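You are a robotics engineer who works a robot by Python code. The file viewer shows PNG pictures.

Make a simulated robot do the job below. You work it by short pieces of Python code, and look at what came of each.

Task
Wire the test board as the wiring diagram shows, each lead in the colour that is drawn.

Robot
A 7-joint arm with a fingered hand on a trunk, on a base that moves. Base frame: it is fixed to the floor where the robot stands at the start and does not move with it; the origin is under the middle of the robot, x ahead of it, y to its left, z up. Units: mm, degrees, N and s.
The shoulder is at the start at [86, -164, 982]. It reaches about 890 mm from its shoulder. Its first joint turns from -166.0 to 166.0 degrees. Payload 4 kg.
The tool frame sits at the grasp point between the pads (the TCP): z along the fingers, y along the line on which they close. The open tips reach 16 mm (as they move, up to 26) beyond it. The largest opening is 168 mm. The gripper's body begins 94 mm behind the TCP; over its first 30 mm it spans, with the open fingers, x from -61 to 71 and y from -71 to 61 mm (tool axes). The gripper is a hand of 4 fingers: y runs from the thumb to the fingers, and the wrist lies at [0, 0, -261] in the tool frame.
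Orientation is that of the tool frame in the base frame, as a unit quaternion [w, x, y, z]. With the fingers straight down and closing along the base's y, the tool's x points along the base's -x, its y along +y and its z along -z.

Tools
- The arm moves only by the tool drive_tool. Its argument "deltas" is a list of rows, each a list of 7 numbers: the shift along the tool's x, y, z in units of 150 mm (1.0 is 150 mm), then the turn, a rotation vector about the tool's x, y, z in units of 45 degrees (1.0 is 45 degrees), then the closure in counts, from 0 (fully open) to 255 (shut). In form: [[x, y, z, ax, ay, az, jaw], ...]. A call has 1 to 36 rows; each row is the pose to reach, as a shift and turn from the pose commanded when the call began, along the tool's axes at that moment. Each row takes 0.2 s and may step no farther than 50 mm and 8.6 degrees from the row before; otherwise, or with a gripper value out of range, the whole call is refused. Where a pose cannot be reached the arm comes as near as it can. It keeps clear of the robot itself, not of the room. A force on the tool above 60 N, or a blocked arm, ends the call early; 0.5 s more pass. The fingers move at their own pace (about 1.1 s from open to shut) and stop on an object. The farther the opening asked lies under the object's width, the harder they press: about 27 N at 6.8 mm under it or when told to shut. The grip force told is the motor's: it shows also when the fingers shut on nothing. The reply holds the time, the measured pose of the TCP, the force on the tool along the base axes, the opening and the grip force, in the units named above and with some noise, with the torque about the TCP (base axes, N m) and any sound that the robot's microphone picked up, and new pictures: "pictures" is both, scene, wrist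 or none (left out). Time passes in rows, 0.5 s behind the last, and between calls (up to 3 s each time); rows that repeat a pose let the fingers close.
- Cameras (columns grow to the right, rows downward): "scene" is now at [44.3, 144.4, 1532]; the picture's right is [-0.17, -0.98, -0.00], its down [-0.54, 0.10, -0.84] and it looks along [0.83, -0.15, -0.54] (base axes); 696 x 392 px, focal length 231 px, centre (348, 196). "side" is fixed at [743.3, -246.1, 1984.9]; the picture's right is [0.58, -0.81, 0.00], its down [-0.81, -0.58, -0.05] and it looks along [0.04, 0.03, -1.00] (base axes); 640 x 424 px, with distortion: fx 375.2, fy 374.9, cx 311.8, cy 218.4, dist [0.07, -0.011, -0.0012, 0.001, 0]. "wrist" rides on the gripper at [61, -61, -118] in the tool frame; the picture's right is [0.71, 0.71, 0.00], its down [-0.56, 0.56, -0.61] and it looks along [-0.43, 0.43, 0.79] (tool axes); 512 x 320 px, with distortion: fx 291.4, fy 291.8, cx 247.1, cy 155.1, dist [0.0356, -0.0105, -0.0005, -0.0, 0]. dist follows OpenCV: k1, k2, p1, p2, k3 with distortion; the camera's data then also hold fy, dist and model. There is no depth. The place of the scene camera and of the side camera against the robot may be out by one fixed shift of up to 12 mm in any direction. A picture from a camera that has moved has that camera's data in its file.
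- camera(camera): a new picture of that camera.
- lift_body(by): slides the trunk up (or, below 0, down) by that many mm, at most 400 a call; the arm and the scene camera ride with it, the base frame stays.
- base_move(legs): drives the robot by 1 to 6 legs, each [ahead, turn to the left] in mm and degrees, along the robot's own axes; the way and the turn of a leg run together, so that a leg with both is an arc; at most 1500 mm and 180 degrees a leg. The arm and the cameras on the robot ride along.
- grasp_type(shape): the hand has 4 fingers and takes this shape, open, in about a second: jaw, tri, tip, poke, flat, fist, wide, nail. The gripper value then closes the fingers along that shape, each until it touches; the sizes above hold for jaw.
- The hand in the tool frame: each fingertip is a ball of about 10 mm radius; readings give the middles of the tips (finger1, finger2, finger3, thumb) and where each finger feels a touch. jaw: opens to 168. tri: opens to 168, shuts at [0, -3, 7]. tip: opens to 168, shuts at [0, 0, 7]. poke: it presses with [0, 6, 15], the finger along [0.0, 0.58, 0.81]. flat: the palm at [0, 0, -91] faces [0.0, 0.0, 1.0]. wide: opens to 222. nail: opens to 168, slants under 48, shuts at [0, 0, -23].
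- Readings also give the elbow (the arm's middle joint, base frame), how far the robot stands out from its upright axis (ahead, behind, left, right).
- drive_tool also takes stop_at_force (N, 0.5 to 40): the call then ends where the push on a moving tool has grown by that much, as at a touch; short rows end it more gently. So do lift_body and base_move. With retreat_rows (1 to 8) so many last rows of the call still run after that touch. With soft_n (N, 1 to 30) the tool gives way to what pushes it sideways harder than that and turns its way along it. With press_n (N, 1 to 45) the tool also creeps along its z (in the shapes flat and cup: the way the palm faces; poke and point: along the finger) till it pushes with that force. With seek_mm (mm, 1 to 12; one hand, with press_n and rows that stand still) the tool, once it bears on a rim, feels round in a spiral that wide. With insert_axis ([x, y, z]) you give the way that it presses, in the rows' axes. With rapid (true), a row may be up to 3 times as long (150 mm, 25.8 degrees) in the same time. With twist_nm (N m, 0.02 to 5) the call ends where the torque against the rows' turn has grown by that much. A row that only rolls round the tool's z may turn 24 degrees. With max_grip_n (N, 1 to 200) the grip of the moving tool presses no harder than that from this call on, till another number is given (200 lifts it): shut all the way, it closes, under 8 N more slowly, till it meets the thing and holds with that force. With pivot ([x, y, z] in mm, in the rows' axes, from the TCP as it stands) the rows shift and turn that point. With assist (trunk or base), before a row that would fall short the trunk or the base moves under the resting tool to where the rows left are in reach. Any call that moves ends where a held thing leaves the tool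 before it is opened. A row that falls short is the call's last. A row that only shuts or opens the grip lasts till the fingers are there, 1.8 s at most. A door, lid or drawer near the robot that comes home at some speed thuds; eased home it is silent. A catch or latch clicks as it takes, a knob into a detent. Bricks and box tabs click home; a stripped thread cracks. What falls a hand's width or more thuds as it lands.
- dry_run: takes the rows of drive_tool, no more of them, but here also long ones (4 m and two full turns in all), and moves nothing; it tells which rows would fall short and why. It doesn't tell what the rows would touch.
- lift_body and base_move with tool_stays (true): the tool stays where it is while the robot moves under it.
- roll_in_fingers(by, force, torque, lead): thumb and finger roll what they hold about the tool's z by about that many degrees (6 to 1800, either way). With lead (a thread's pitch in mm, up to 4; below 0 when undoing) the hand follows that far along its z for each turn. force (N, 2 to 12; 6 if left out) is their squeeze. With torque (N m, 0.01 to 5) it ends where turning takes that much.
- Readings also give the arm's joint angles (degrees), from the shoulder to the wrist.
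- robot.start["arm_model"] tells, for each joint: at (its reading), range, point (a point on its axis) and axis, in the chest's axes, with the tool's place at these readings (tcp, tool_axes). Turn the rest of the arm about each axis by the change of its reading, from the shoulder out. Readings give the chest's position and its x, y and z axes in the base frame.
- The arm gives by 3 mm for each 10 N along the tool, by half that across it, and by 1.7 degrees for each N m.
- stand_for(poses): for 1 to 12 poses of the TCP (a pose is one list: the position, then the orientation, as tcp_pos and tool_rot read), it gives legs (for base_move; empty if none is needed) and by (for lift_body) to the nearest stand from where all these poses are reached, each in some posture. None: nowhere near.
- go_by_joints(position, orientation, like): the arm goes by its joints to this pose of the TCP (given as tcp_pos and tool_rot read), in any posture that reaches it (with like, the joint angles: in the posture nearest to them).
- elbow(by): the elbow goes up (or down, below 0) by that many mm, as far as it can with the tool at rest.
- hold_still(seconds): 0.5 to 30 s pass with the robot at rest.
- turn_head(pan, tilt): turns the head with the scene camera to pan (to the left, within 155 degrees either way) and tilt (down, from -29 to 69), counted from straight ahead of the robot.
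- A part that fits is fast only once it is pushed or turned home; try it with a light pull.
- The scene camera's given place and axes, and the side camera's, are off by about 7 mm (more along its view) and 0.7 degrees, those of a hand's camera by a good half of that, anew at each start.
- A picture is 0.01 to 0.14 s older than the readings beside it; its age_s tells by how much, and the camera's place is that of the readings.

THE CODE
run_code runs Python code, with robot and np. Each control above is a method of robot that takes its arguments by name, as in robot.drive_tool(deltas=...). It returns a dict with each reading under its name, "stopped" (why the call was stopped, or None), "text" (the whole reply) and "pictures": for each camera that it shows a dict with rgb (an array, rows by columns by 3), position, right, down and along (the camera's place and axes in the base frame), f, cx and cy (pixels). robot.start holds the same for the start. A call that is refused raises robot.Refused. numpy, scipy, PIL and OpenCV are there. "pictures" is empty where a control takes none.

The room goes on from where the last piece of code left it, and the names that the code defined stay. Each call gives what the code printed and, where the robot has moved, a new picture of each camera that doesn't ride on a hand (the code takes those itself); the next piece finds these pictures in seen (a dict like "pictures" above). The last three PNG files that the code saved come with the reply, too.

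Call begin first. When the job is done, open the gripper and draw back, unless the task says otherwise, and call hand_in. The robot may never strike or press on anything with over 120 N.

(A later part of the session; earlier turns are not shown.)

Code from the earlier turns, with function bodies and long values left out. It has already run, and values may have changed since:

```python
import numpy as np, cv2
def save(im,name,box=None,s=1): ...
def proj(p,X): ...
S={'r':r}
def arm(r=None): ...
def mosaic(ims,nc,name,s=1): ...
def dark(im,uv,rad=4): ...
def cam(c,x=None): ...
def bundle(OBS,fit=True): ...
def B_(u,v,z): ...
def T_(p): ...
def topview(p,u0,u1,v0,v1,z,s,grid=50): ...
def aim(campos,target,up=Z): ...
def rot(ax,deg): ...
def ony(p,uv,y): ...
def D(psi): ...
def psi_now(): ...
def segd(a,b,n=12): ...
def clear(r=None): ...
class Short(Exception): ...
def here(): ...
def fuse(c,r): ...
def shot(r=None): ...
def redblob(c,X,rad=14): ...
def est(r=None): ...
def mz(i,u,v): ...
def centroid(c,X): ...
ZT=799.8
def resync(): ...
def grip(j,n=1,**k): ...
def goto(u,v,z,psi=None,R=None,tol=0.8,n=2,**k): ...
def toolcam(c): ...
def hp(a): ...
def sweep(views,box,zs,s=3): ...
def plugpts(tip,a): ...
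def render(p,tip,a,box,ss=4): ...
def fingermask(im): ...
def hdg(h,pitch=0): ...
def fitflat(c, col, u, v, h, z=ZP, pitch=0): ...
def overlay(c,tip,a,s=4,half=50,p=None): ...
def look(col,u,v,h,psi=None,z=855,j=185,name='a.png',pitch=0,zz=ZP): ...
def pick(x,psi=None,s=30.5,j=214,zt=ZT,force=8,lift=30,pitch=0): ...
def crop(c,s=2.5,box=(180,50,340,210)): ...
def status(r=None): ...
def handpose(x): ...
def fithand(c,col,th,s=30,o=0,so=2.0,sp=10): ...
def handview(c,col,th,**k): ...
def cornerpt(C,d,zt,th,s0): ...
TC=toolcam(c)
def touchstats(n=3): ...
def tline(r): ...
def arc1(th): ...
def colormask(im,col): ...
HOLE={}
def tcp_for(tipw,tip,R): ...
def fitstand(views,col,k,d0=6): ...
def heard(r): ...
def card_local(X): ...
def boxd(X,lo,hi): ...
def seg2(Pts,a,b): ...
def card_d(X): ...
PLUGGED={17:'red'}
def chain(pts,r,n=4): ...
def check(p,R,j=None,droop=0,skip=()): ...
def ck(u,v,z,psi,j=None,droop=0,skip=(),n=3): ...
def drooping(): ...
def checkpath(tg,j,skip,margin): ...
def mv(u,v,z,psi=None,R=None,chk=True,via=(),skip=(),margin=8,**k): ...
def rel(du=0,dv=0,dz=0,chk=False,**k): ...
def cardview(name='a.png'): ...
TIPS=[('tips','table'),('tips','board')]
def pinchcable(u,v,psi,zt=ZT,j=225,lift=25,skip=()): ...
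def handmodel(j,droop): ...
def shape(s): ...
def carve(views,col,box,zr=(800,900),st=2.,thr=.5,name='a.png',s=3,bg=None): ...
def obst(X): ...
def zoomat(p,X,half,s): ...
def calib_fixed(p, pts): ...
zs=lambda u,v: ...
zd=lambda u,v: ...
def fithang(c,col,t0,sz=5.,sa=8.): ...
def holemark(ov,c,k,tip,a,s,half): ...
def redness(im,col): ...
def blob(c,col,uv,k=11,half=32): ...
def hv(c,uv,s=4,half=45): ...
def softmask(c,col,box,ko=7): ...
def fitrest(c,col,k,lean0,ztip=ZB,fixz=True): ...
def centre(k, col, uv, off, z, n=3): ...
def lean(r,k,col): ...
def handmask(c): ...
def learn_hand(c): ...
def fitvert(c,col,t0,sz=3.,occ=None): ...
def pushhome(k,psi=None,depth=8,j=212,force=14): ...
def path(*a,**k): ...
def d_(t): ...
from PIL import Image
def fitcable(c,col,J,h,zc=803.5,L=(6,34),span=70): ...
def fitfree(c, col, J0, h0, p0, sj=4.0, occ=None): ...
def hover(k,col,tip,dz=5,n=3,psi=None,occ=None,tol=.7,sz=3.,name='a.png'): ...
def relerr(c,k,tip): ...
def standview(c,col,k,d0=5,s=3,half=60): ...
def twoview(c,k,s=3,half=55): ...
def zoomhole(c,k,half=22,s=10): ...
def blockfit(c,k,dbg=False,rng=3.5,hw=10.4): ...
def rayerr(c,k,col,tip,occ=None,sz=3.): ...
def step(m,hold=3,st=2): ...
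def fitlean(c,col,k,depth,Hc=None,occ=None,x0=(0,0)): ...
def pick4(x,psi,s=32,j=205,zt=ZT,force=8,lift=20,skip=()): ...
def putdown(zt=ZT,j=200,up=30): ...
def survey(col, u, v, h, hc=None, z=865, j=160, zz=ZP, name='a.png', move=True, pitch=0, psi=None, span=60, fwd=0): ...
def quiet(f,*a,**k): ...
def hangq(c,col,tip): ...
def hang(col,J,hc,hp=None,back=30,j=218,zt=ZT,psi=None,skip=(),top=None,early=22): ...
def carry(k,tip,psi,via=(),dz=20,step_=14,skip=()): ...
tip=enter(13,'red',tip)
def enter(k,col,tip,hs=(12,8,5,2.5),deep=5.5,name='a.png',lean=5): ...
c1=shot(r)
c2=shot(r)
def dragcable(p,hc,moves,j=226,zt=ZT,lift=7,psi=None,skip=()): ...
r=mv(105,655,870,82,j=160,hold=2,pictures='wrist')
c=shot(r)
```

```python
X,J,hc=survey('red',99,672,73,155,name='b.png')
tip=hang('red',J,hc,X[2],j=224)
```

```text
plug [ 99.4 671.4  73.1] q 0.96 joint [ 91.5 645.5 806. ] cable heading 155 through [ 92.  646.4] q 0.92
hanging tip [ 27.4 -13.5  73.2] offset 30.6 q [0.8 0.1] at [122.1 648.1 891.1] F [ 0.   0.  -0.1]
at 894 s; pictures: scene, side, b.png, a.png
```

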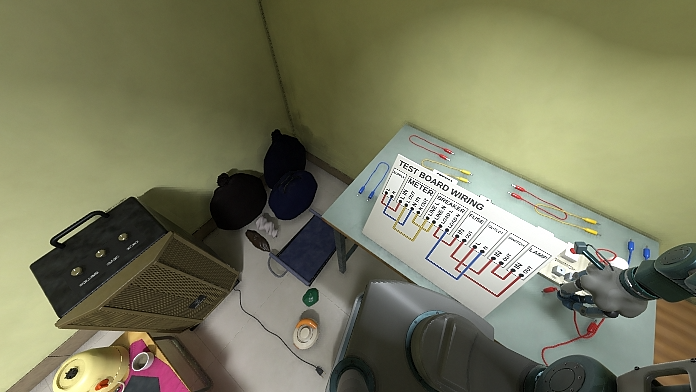

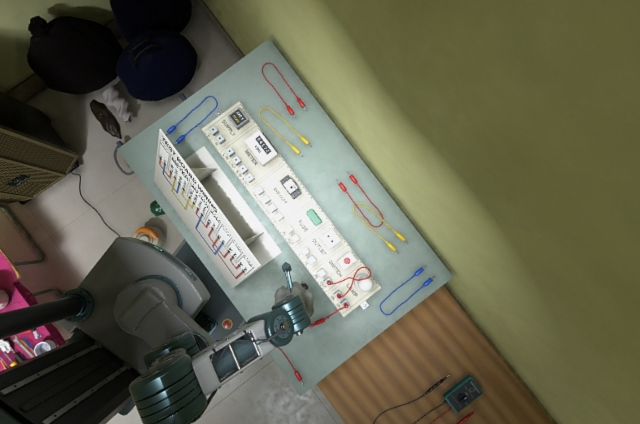

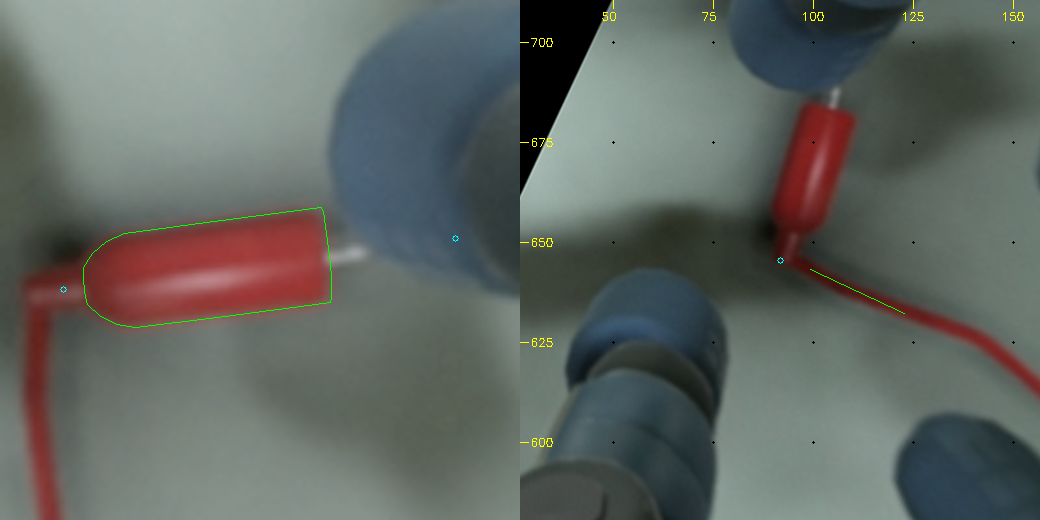

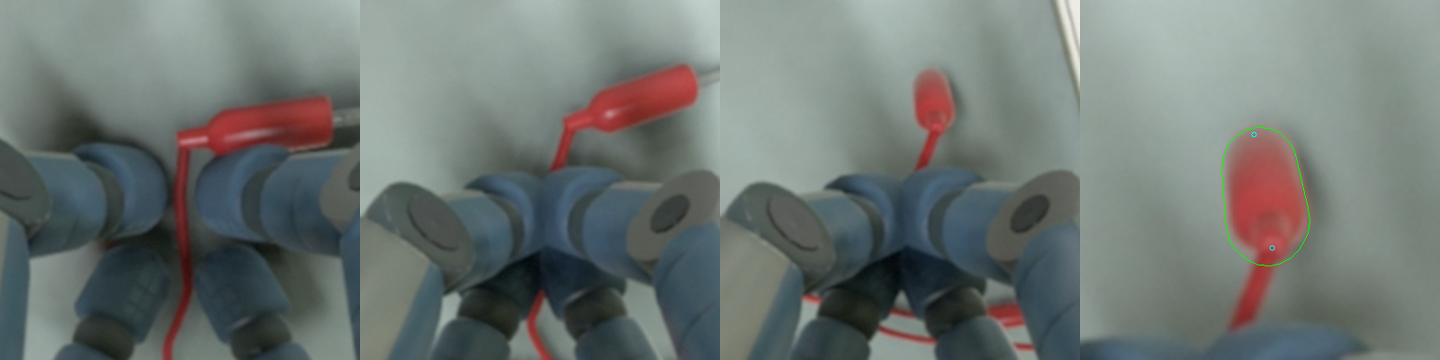

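```python
status();c=shot();t_,g=fitvert(c,'red',tip,6)
ims=[crop(c,4,(190,30,330,200))]
h=here()
r=path([(B_(*(h+d)),None) for d in ([-12,8,2],[8,-8,0],[-12,8,2],[8,-8,0],[0,0,0])],step=12,hold=8,pictures='wrist');c=shot(r);t_,g=fitvert(c,'red',tip,6)
ims.append(crop(c,4,(190,30,330,200)));mosaic(ims,2,'a.png')
```

```text
at [122.1 648.1 891.1] gap 0.1 grip 27.2 F [ 0.   0.  -0.1] tips [[10, 0, 8], [0, 10, 8], [-10, 1, 10], [1, -7, 9]] touch None 
tip [ 26.4 -11.8  79. ] world [101.4 668.6 812.4]
tip [ 26.5 -11.7  78.7] world [ 99.6 669.  812.8]
at 901 s; pictures: scene, side, a.png
```

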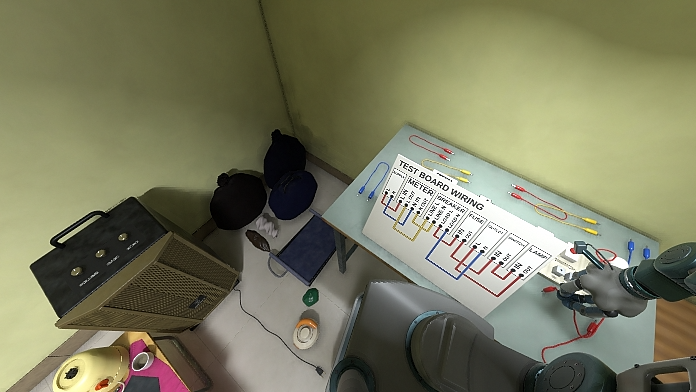

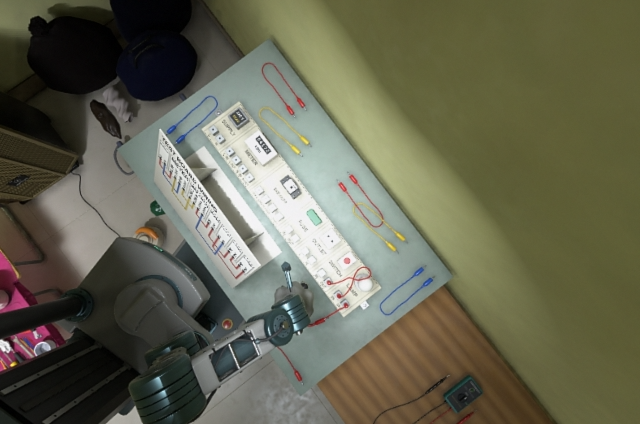

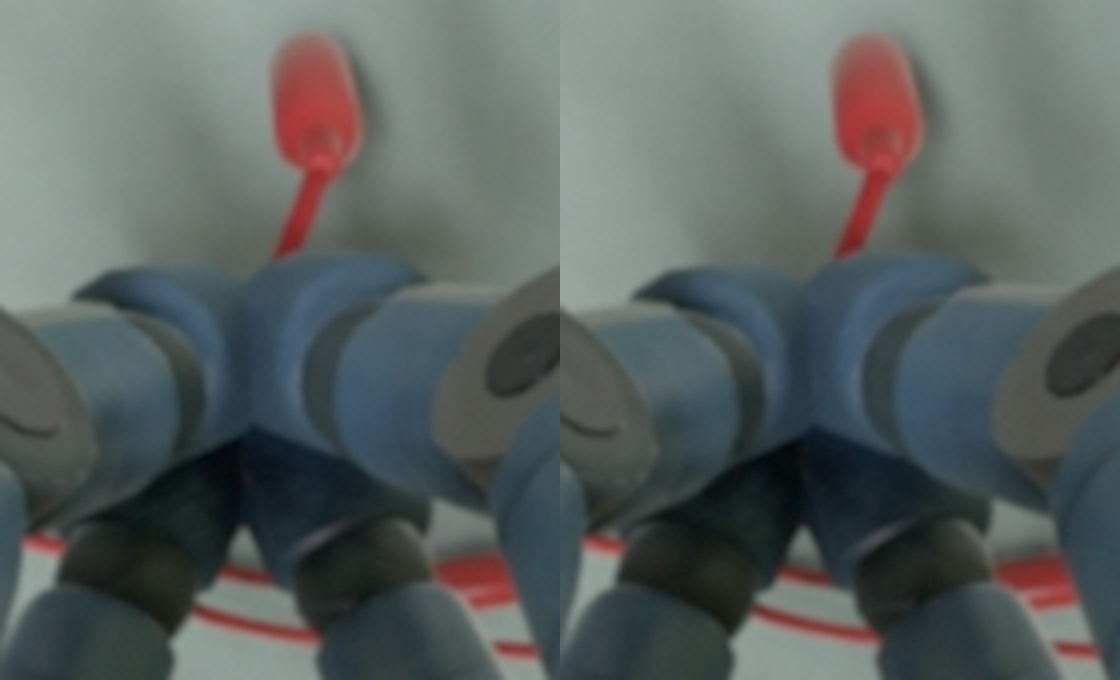

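```python
tip=np.array([27,-12.6,76.]);psi=psi_now()
c=carry(13,tip,psi,via=[(115,655,935,psi)],step_=10)
tip=enter(13,'red',tip)
```

```text
tip [ 26.8 -12.6  76.1] height 19.1 ray err [-5.  -0.3] block [-0.6  0.6] 0.1
  tip [ 27.  -12.5  76.1] height 11.9 ray err [-0.   0.3] block [-0.4  0.6] 0.18
  tip [ 26.9 -12.6  76.1] height 8.9 ray err [ 0.  -0.5] block [-0.2  0.6] 0.13
  tip [ 27.4 -12.6  76. ] height 4.7 ray err [-0.2 -0.6] block [-0.8  0.1] 0.18
  tip [ 27.9 -12.2  76. ] height 3.2 ray err [-0.4 -0.6] block [-0.4  1.2] 0.13
  tip [27.4 -9.9 75.9] height -6.3 ray err [-1.1 -0.6] block [-0.   0.4] 0.12
at [ 57.1 723.2 907.2] F [ 0.2  0.1 -0.1]
at 919 s; pictures: scene, side, a.png
```

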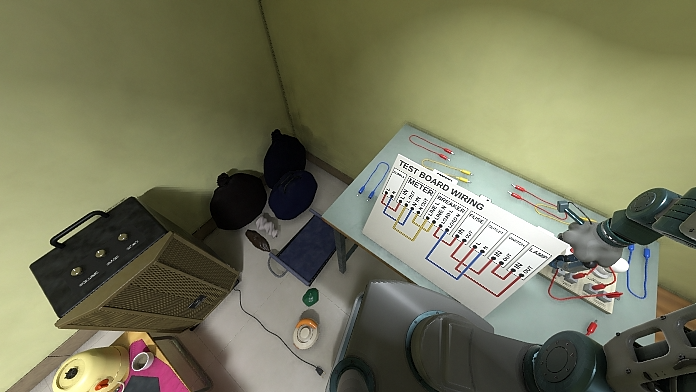

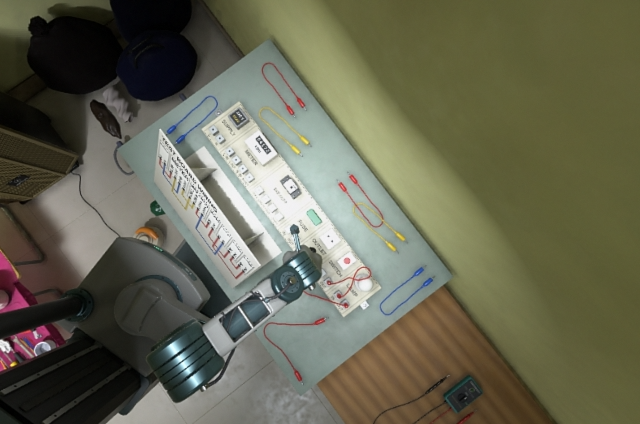

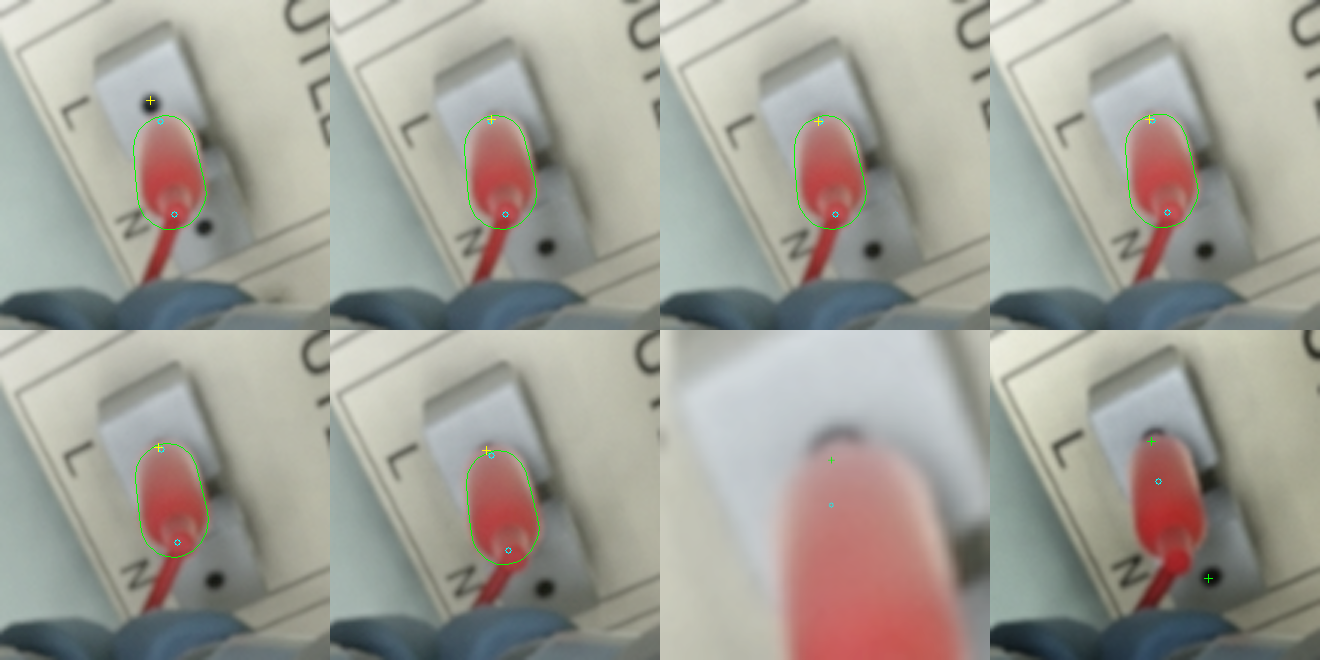

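```python
def press(k,col,name='a.png',zmin=859,fmax=13,d0=3.5,z0=None):
    c=shot();ims=[];ln,ov=fitlean(c,col,k,d0);ims.append(ov);zt=z0;snap=False;F=np.zeros(3);frozen=False;log=[]
    for i in range(26):
        lim=5 if F[2]<2 else 3
        m=np.zeros(2) if frozen else np.clip(-ln*(.9 if F[2]<2 else .6),-lim,lim)
        dz=-3 if F[2]<1.5 else -2
        if np.hypot(*ln)>4.5 and F[2]>2.5 and not frozen: dz=-.3
        c=step([*m,dz],3);r=S['r'];F=T_(r['mean force']);z=est()[2];hd=heard(r);snap=snap or any('snap' in x for x in hd)
        if zt is None and F[2]>2: zt=z
        dep=d0 if zt is None else min(16,d0+.8*max(0,zt-z))
        ln,ov=fitlean(c,col,k,dep,x0=ln);ims.append(ov)
        log.append('z%.0f F%.1f ln%.0f,%.0f%s'%(z,F[2],ln[0],ln[1],' SNAP' if hd else ''))
        if zt is not None and zt-z>4 and np.hypot(*ln)<3: frozen=True
        if F[2]>fmax or z<zmin or np.hypot(*ln)>22 or np.hypot(*F[:2])>6 or (snap and F[2]>11): break
    print(' | '.join(log));print('at',est(),'F',F,'snap',snap)
    idx=np.unique(np.linspace(0,len(ims)-1,10).round().astype(int));mosaic([ims[i] for i in idx],5,name)
    return snap
def release(k,col,up=45,j=225):
    F=T_(S['r']['mean force']);r=rel(dz=min(9,F[2]*.55),step=2,hold=2);F=T_(r['mean force'])
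    r=grip(j,3);r=rel(dz=up,step=5,hold=1,stop_at_force=3);PLUGGED[k]=col
    print('released: F before opening',F,'now at',est(),T_(r['force']),r['stopped'])
snap=press(13,'red')
```

```text
z903 F0.5 ln4,-0 | z900 F0.2 ln0,-2 | z898 F0.3 ln1,-1 | z894 F0.5 ln-1,-3 | z893 F1.9 ln-2,2 | z891 F3.3 ln0,-0 | z889 F3.3 ln-1,-2 | z887 F3.5 ln-1,-0 | z886 F5.6 ln-0,-1 | z885 F7.3 ln-0,-1 | z883 F9.4 ln-1,-1 | z881 F10.0 ln-1,-1 | z881 F12.1 ln-2,-1 | z878 F9.6 ln-2,-1 SNAP | z877 F11.4 ln-1,-1
at [ 51.5 729.7 877.3] F [-0.1  0.8 11.4] snap True
at 940 s; pictures: scene, side, a.png
```

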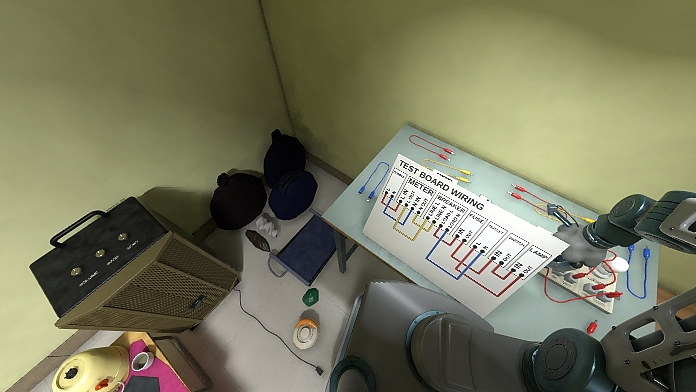

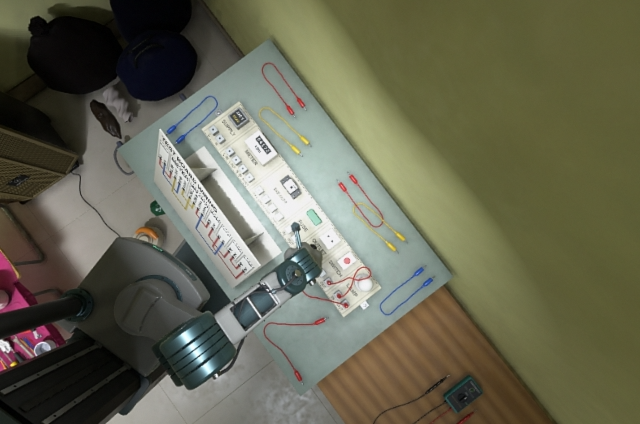

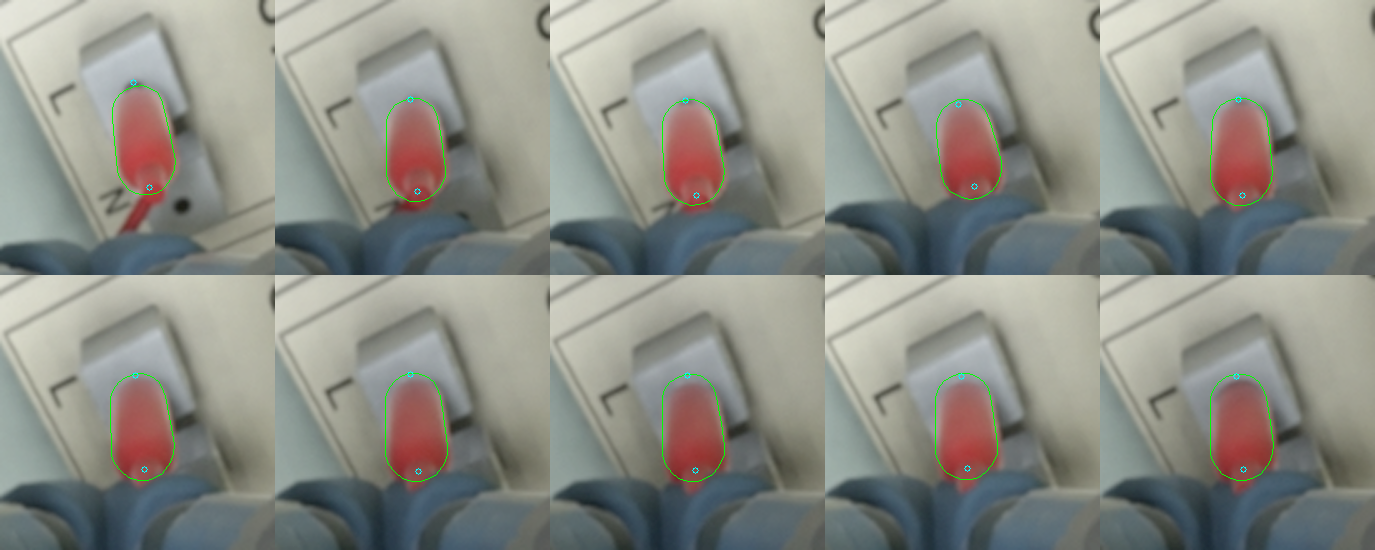

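```python
def verify(k,col,psis,z=950,name='b.png',j=120):
    vs=[]
    for ps in psis:
        p=HOLE[k][:2]-T_(hdg(ps+45))[:2]*12
        r=mv(p[0],p[1],z,ps,j=j,hold=2,pictures='wrist',step=20);vs.append(shot(r))
    x,t,a=fitstand(vs,col,k,14)
    mosaic([overlay(c,t,a,3,55) for c in vs],len(vs),name);return x
c=step([0,0,-1.5]);print(T_(S['r']['mean force']))
release(13,'red',up=60)
x=verify(13,'red',[100,30],z=960)
r=mv(200,690,1000,45,j=0,step=25,hold=2,pictures='wrist');c1=shot(r)
Image.fromarray(topview(c1,40,380,460,740,803,2.6,50)).save('a.png')
```

```text
[ 0.5  0.3 13.4]
released: F before opening [-1.1  0.5  3.2] now at [ 51.6 730.7 939. ] [-0.5  0.8 -0.3] None
socket 13 lean at top u,v; depth; shift [-0.4  0.2 17.1  0.  -0. ]
at 955 s; pictures: scene, side, b.png, a.png
```

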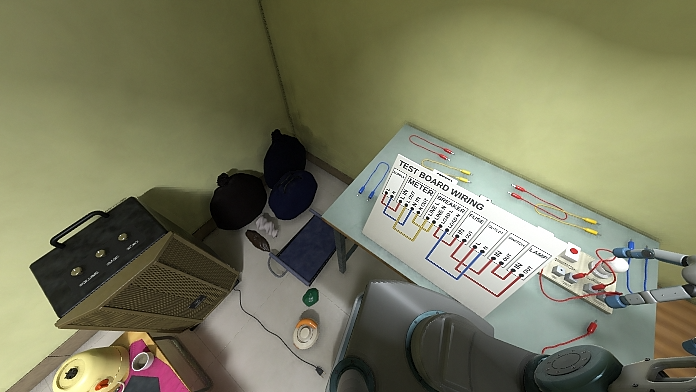

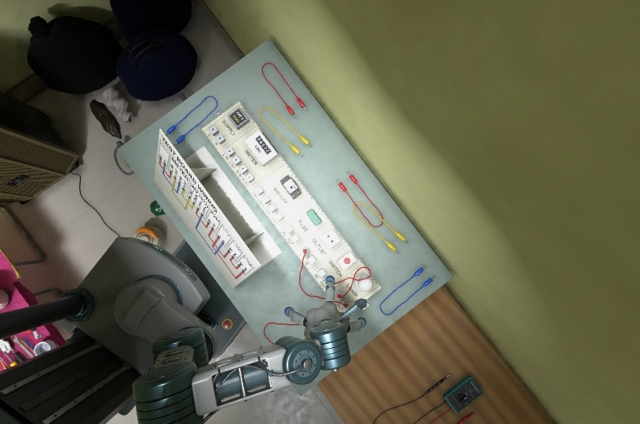

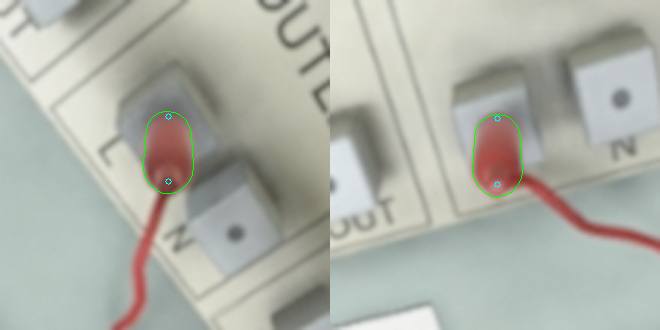

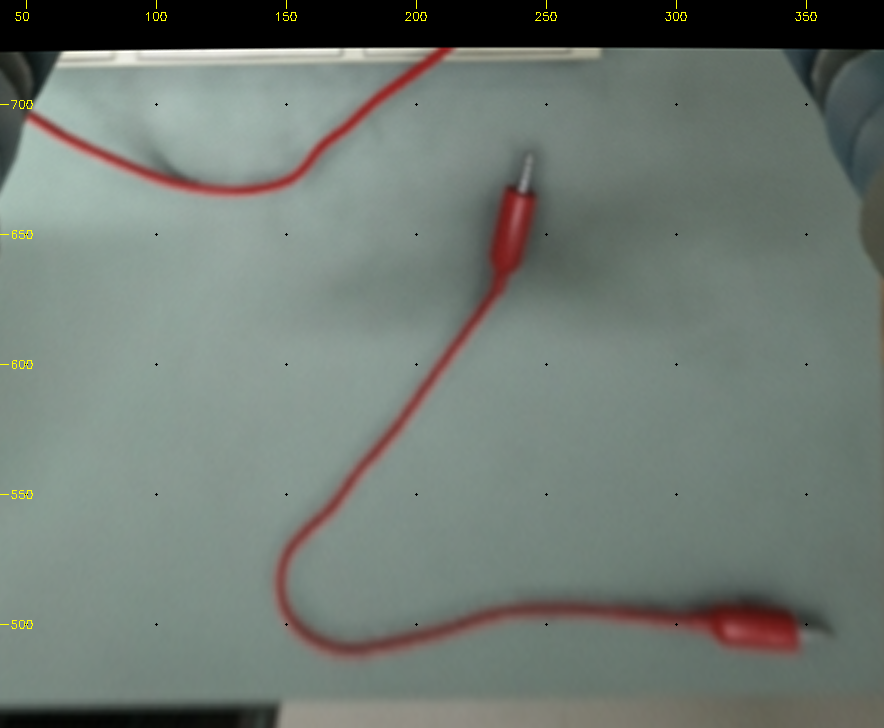

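```python
def options(k,psis,off=21):
    for ps in psis:
        d=T_(hdg(ps+45))[:2];p=HOLE[k][:2]-off*d;p2=HOLE[k][:2]-(off+8)*d
        e=[x for x in ck(p[0],p[1],867,ps,255,n=5) if x[2] not in('blocks','board')][:2];h=ck(p2[0],p2[1],930,ps,255,n=1)
        print(ps,'end',e,'hover',h)
options(12,range(30,125,15));print();options(15,range(0,100,15))
X,J,hc=survey('red',237,653,77,55,name='b.png')
tip=hang('red',J,hc,X[2],j=222)
```

```text
30 end [(10.0, 'f1', 'plug13'), (34.7, 'wrist', 'card')] hover [(1.1, 'palm', 'card')]
45 end [(12.1, 'f1', 'plug13'), (34.0, 'wrist', 'card')] hover [(1.6, 'palm', 'card')]
60 end [(14.7, 'f1', 'plug13'), (34.7, 'wrist', 'card')] hover [(1.1, 'palm', 'card')]
75 end [(12.7, 'f2', 'plug13'), (36.9, 'wrist', 'card')] hover [(5.4, 'palm', 'card')]
90 end [(1.8, 'f2', 'plug13'), (40.5, 'wrist', 'card')] hover [(11.0, 'palm', 'card')]
105 end [(-7.5, 'f2', 'plug13'), (45.1, 'wrist', 'card')] hover [(16.6, 'palm', 'card')]
120 end [(-6.3, 'f2', 'plug13'), (50.0, 'wrist', 'card')] hover [(25.9, 'palm', 'card')]

0 end [(7.9, 'f1', 'plug16'), (17.7, 'f3', 'plug13')] hover [(50.7, 'f1tip', 'plug16')]
15 end [(3.0, 'f1', 'plug16'), (28.7, 'f3', 'plug13')] hover [(47.8, 'f1tip', 'plug16')]
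30 end [(-0.2, 'f1', 'plug16'), (36.8, 'f1', 'plug17')] hover [(44.5, 'f1tip', 'plug16')]
45 end [(-0.3, 'f1', 'plug16'), (38.9, 'f1', 'plug17')] hover [(41.0, 'f1tip', 'plug16')]
60 end [(-0.6, 'f1', 'plug16'), (36.9, 'thumb', 'plug13')] hover [(37.6, 'f1tip', 'plug16')]
75 end [(1.0, 'f1', 'plug16'), (29.9, 'f2', 'plug17')] hover [(34.5, 'f1tip', 'plug16')]
90 end [(-1.2, 'f2', 'plug16'), (18.5, 'f2', 'plug17')] hover [(31.9, 'f1tip', 'plug16')]
Traceback (most recent call last):
  File "code140", line 8, in <module>
    X,J,hc=survey('red',237,653,77,55,name='b.png')
           ~~~~~~^^^^^^^^^^^^^^^^^^^^^^^^^^^^^^^^^^
  File "code130", line 10, in survey
    m=np.array([u,v,0])-15*T_(hdg(h))+(fwd+8)*T_(hdg(psi+45));r=mv(m[0],m[1],z,psi,j=j,hold=2,step=25,pictures='wrist');c=shot(r)
                                                                ~~^^^^^^^^^^^^^^^^^^^^^^^^^^^^^^^^^^^^^^^^^^^^^^^^^^^^^
  File "code67", line 69, in mv
    if w[0]<0: raise Short('would touch: '+str(w))
               ^^^^^^^^^^^^^^^^^^^^^^^^^^^^^^^^^^^
Short: would touch: (-6.7, 'thumbtip', 'plug17', array([232.3, 651.9, 885.8]))
at 955 s; pictures: none, as the robot has not moved
```

```python
grip(175,4)
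X,J,hc=survey('red',237,653,77,55,name='b.png',j=175,z=870)
tip=hang('red',J,hc,X[2],j=222)
```

```text
plug [235.8 653.9  75.2] q 0.96 joint [228.9 627.8 806. ] cable heading 55 through [228.9 627.8] q 0.92
hanging tip [ 31.9 -34.8  73.1] offset 47.2 q [0.8 0.3] at [215.3 616.7 892.2] F [ 0.2 -0.1 -0.1]
at 970 s; pictures: scene, side, b.png, a.png
```

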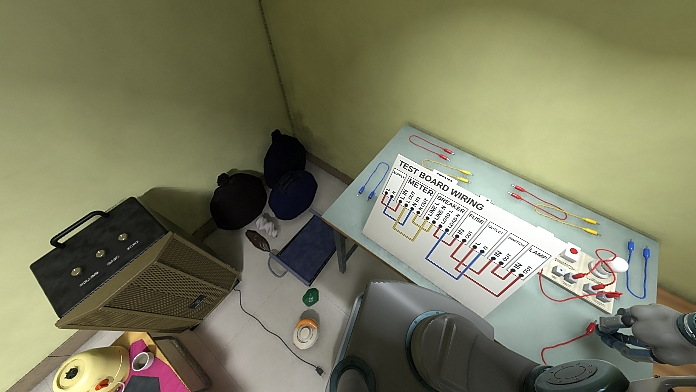

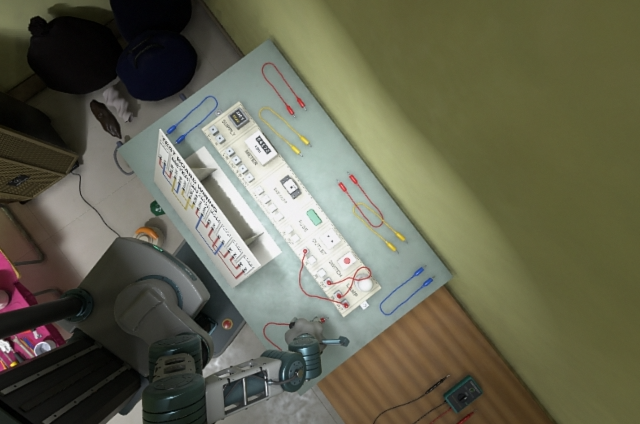

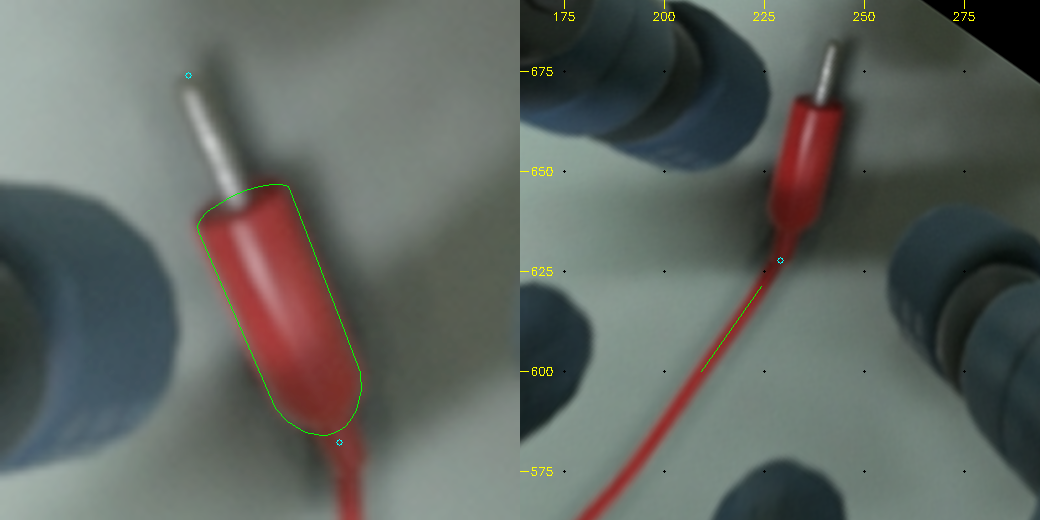

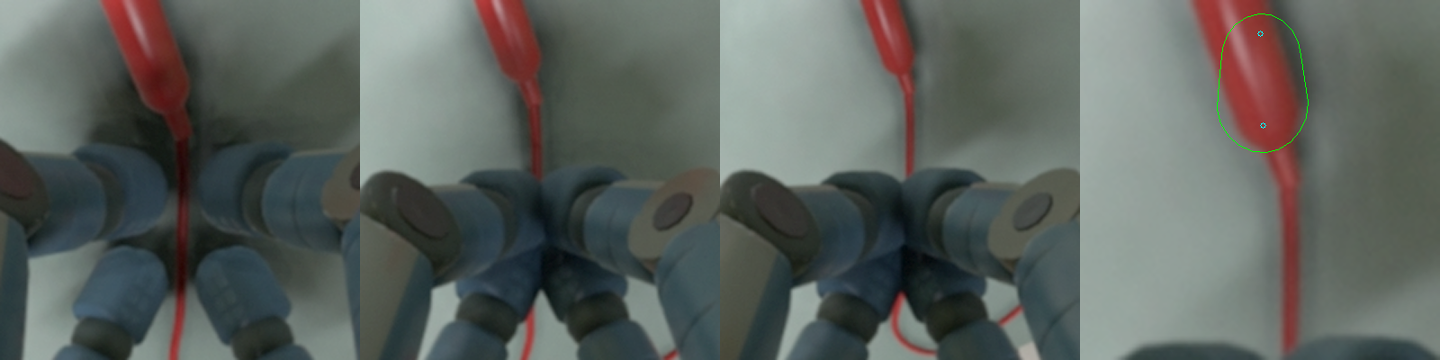

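```python
def hang(col,J,hc,hp=None,back=30,j=222,zt=ZT,psi=None,skip=(),top=None,early=22,pn=8,lat=0,dpsi=0):
    a=T_(hdg(hc))[:2];g=np.array(J[:2])-back*a+lat*np.array([-a[1],a[0]])
    if psi is None: psi=(hc-45+35)%360-35+dpsi
    goto(g[0],g[1],zt+30,psi,j=j,step=10,hold=1,skip=TIPS+list(skip),tol=.7)
    r=mv(g[0],g[1],zt+12,chk=False,step=3,stop_at_force=3,pictures='wrist');c0=shot(r);ims=[crop(c0,2,(150,0,350,200))]
    if est()[2]>zt+early: status();mosaic(ims,1,'a.png');raise Short('early')
    r=grip(j,3,press_n=pn);s1='seated z%.1f F%.1f'%(est()[2],T_(r['force'])[2])
    r=grip(255,4,max_grip_n=200,press_n=pn);print(s1,'| shut z%.1f F%.1f'%(est()[2],T_(r['force'])[2]),np.round(r['fingertips']).astype(int).tolist())
    resync();r=rel(dz=25,step=5,pictures='wrist');resync();ims.append(crop(shot(r),2,(150,0,350,200)))
    f=T_(hdg(hc if hp is None else hp))*14
    c=step([f[0],f[1],(top or zt+92)-here()[2]],5,7);ims.append(crop(c,2,(150,0,350,200)))
    tip,gv=quiet(fitvert,c,col,np.array([back*.68,-back*.68,75.]),1.);q=hangq(c,col,tip)
    ok=q[0]>.7 and q[1]<.2 and abs(np.hypot(*tip[:2])-back)<9
    print('hanging' if ok else 'NOT HANGING','tip',tip,'offset',np.hypot(*tip[:2]).round(1),'q',np.round(q,2),'at',est(),np.round(S['r']['fingertips']).astype(int).tolist())
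    ims.append(overlay(c,tip,gv,4,50,p=TC));mosaic(ims,4,'a.png',.9);S['ok']=ok
    return tip
tip=hang('red',J,hc,X[2],back=28)
```

```text
seated z818.1 F9.4 | shut z821.1 F16.4 [[10, 0, 9], [0, 11, 9], [-12, 0, 10], [-1, -10, 9]]
  !! err 5.6 0.3 at [212.1 605.5 840.6] F [-0.5 -0.5  0.5]
NOT HANGING tip [ 29.  -31.7  75.2] offset 43.0 q [0.8 0.3] at [216.1 618.9 890.8] [[10, 0, 9], [0, 10, 8], [-10, 0, 9], [0, -8, 8]]
at 983 s; pictures: scene, side, a.png
```

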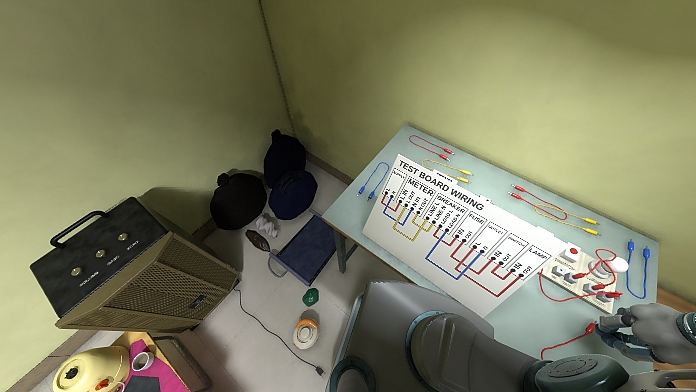

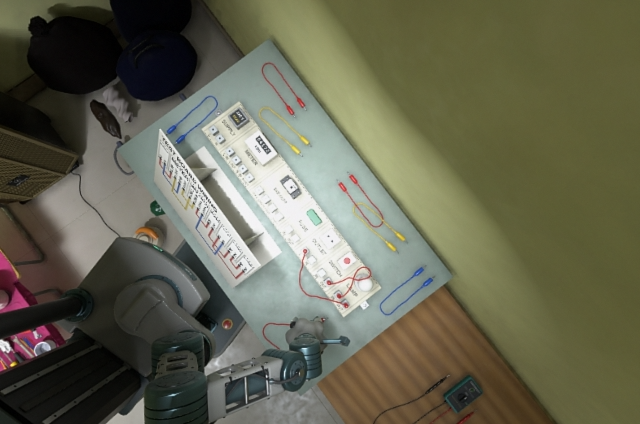

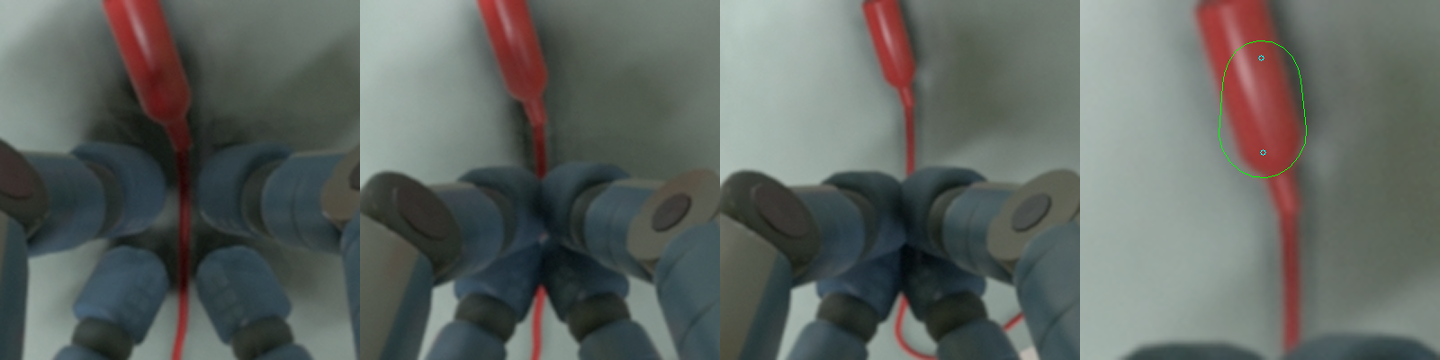

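```python
def hang(col,J,hc,hp=None,back=26,j=222,zt=ZT,psi=None,skip=(),top=None,early=22,pn=3,lat=0,dpsi=0):
    a=T_(hdg(hc))[:2];g=np.array(J[:2])-back*a+lat*np.array([-a[1],a[0]])
    if psi is None: psi=(hc-45+35)%360-35+dpsi
    goto(g[0],g[1],zt+30,psi,j=j,step=10,hold=1,skip=TIPS+list(skip),tol=.7)
    r=mv(g[0],g[1],zt+12,chk=False,step=3,stop_at_force=3,pictures='wrist');c0=shot(r);ims=[crop(c0,2,(150,0,350,200))]
    if est()[2]>zt+early: status();mosaic(ims,1,'a.png');raise Short('early')
    s1='seated at %s F%.1f'%(est(),T_(r['force'])[2])
    r=grip(255,5,max_grip_n=200,press_n=pn);print(s1,'| shut z%.1f F%.1f'%(est()[2],T_(r['force'])[2]),np.round(r['fingertips']).astype(int).tolist())
    resync();r=quiet(rel,dz=25,step=5,pictures='wrist');resync();ims.append(crop(shot(r),2,(150,0,350,200)))
    f=T_(hdg(hc if hp is None else hp))*14
    c=step([f[0],f[1],(top or zt+92)-here()[2]],5,7);ims.append(crop(c,2,(150,0,350,200)))
    tip,gv=quiet(fitvert,c,col,np.array([back*.68,-back*.68,75.]),1.);q=hangq(c,col,tip)
    ok=q[0]>.7 and q[1]<.2 and abs(np.hypot(*tip[:2])-back)<9
    print('hanging' if ok else 'NOT HANGING','tip',tip,'offset',np.hypot(*tip[:2]).round(1),'q',np.round(q,2),'at',est(),np.round(S['r']['fingertips']).astype(int).tolist())
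    ims.append(overlay(c,tip,gv,4,50,p=TC));mosaic(ims,4,'a.png',.9);S['ok']=ok
    return tip
tip=hang('red',J,hc,X[2],back=25)
```

```text
seated at [213.9 607.4 817.5] F1.0 | shut z821.2 F0.6 [[10, 0, 9], [0, 8, 9], [-9, 0, 9], [1, -8, 9]]
NOT HANGING tip [ 27.6 -27.9  75.2] offset 39.2 q [0.8 0.3] at [217.5 622.  890.3] [[10, 0, 9], [0, 8, 8], [-10, 0, 8], [-1, -7, 6]]
at 996 s; pictures: scene, side, a.png
```

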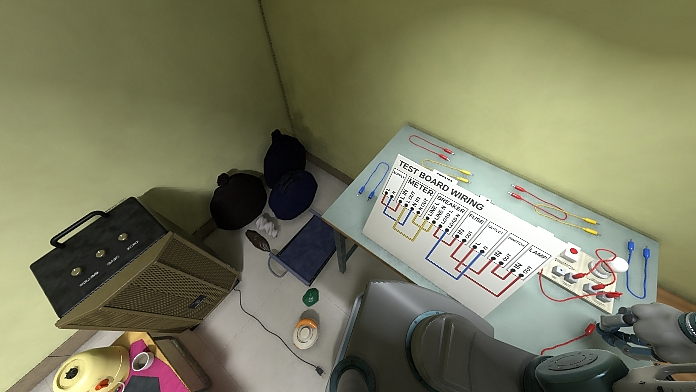

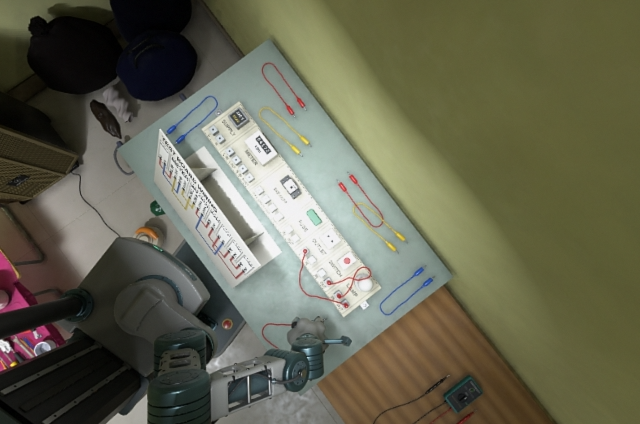

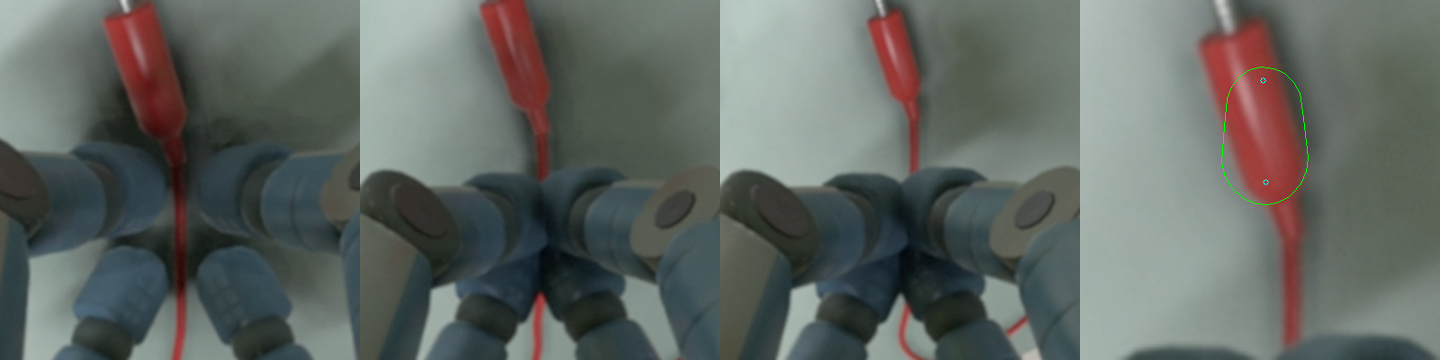

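```python
def tailpix(c,col):
    M=colormask(c['rgb'],col)[20:100,215:270];w=M.sum(1);ys=np.nonzero(w>12)[0]
    return (ys.max()+20) if len(ys) else -1
def trial(J,hc,back=28,lat=0,dpsi=0,pre=1.0,jc=255,pn=None,n=7,zt=ZT,j=222,skip=()):
    a=T_(hdg(hc))[:2];g=np.array(J[:2])-back*a+lat*np.array([-a[1],a[0]]);psi=(hc-45+35)%360-35+dpsi
    goto(g[0],g[1],zt+27,psi,j=j,step=12,hold=1,skip=TIPS+list(skip),tol=.7)
    r=quiet(mv,g[0],g[1],zt+12,chk=False,step=3,stop_at_force=2);z1=est()[2]
    if pre: r=rel(dz=-pre,hold=1)
    f1=T_(r['force'])[2]
    r=grip(jc,n,max_grip_n=200,**({'press_n':pn} if pn else {}));r=rel(pictures='wrist');c0=shot(r);z2=est()[2];f2=T_(r['force'])[2];tp=np.round(r['fingertips']).astype(int).tolist()
    resync();r=quiet(rel,dz=22,step=4,hold=1,pictures='wrist');resync();c=shot(r)
    print('back',back,'lat',lat,'dpsi',dpsi,'jc',jc,'| z %.1f F %.1f -> z %.1f F %.1f'%(z1,f1,z2,f2),tp,'tail row',tailpix(c0,'red'),tailpix(c,'red'))
    return np.vstack([crop(c0,1.8,(170,10,320,170)),crop(c,1.8,(170,10,320,170))]),abs(tailpix(c0,'red')-tailpix(c,'red'))
ims=[]
for kw in [dict(pre=0),dict(pre=1.5),dict(pre=1,jc=247),dict(pre=0,dpsi=20),dict(pre=0,lat=3.5)]:
    im,dd=trial(J,hc,**kw);ims.append(im)
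    if dd<6:break
mosaic(ims,len(ims),'a.png')
```

```text
back 28 lat 0 dpsi 0 jc 255 | z 817.6 F 0.7 -> z 820.1 F 7.9 [[8, 0, 10], [1, 9, 9], [-10, 0, 9], [0, -8, 9]] tail row 87 68
back 28 lat 0 dpsi 0 jc 255 | z 818.1 F 2.5 -> z 820.3 F 11.2 [[10, 0, 10], [1, 8, 10], [-9, 0, 9], [1, -8, 9]] tail row 90 85
at 1015 s; pictures: scene, side, a.png
```

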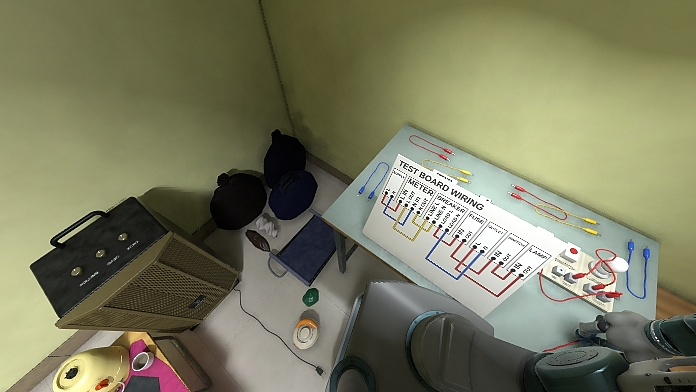

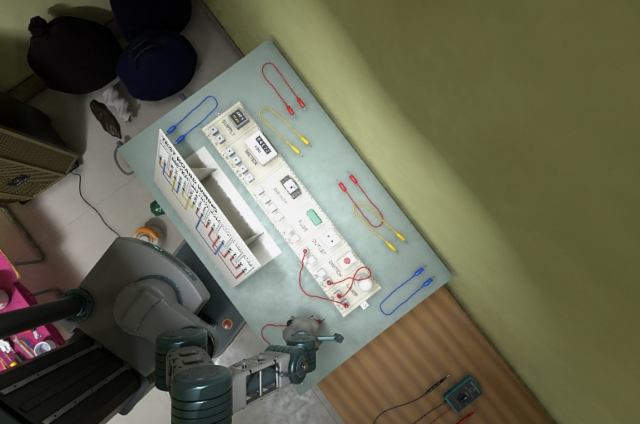

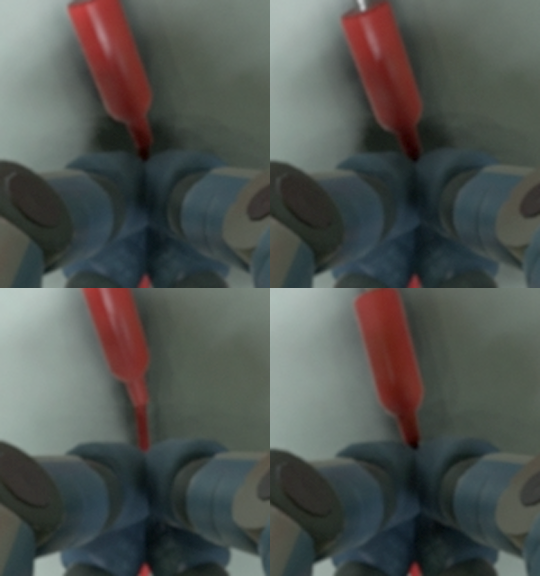

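```python
def lifthang(col,hp,back=26,zt=ZT,top=None,ims=None):
    ims=ims or []
    f=T_(hdg(hp))*14
    c=step([f[0],f[1],(top or zt+92)-here()[2]],5,7);ims.append(crop(c,2,(150,0,350,200)))
    tip,gv=quiet(fitvert,c,col,np.array([back*.68,-back*.68,75.]),1.);q=hangq(c,col,tip)
    ok=q[0]>.7 and q[1]<.2 and abs(np.hypot(*tip[:2])-back)<9
    print('hanging' if ok else 'NOT HANGING','tip',tip,'offset',np.hypot(*tip[:2]).round(1),'q',np.round(q,2),'at',est(),np.round(S['r']['fingertips']).astype(int).tolist())
    ims.append(overlay(c,tip,gv,4,50,p=TC));mosaic(ims,len(ims),'a.png',.9);S['ok']=ok
    return tip
tip=lifthang('red',X[2],24)
```

```text
hanging tip [ 12.2 -14.8  75.1] offset 19.1 q [0.9 0.1] at [217.2 618.9 891.3] [[10, 0, 10], [1, 8, 10], [-9, 0, 9], [1, -8, 9]]
at 1017 s; pictures: scene, side, a.png
```

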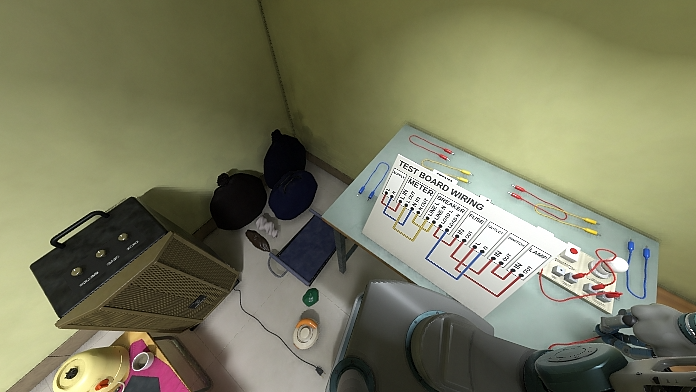

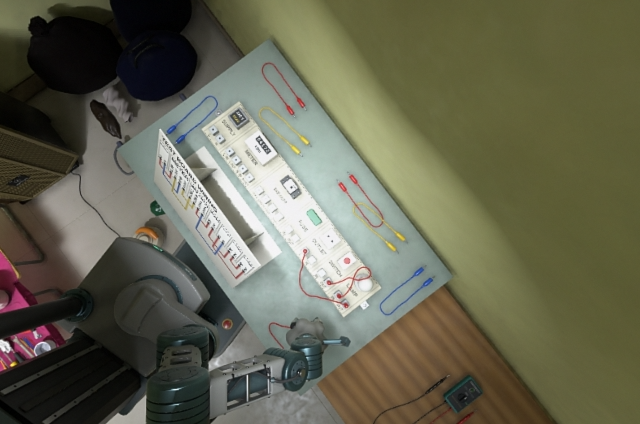

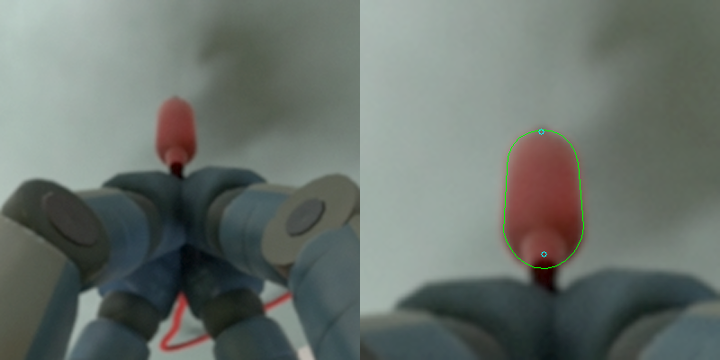

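```python
def held(c,col,tip):
    t,g=quiet(fitvert,c,col,tip,.7);q=hangq(c,col,t)
    return (q[0]>.65 and np.linalg.norm(t[:2]-tip[:2])<8),t,q
def carry(k,col,tip,psi,via=(),dz=18,step_=10,skip=(),margin=8):
    ims=[]
    for i,w in enumerate(list(via)+[None]):
        if w is None: w=(*tcp_for(HOLE[k]+[0,0,dz],tip,D(psi)),psi)
        r=mv(*w,step=step_,ang=4.5,skip=skip,margin=margin);r=rel(hold=3,pictures='wrist');c=shot(r);ims.append(c['rgb'])
        ok,t,q=held(c,col,tip);print('  via',np.round(w),'tip',t,np.round(q,2))
        if not ok: mosaic(ims,min(3,len(ims)),'a.png',.9);raise Short('plug not hanging')
        tip=np.r_[t[:2],tip[2]]
    return tip
tip=np.array([12.6,-15.2,73.])
tip=carry(12,'red',tip,85,via=[(160,630,893,35),(95,645,897,60),(70,665,940,75),(20,725,945,85)],margin=4)
tip=enter(12,'red',tip)
```

```text
via [160 630 893  35] tip [ 12.9 -15.3  73.1] [0.9 0.1]
  via [ 95 645 897  60] tip [ 13.3 -15.1  73. ] [0.9 0.1]
  via [ 70 665 940  75] tip [-14.2  12.4  72.9] [0. 0.]
Traceback (most recent call last):
  File "code146", line 15, in <module>
    tip=carry(12,'red',tip,85,via=[(160,630,893,35),(95,645,897,60),(70,665,940,75),(20,725,945,85)],margin=4)
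  File "code146", line 11, in carry
    if not ok: mosaic(ims,min(3,len(ims)),'a.png',.9);raise Short('plug not hanging')
                                                      ^^^^^^^^^^^^^^^^^^^^^^^^^^^^^^^
Short: plug not hanging
at 1026 s; pictures: scene, side, a.png
```

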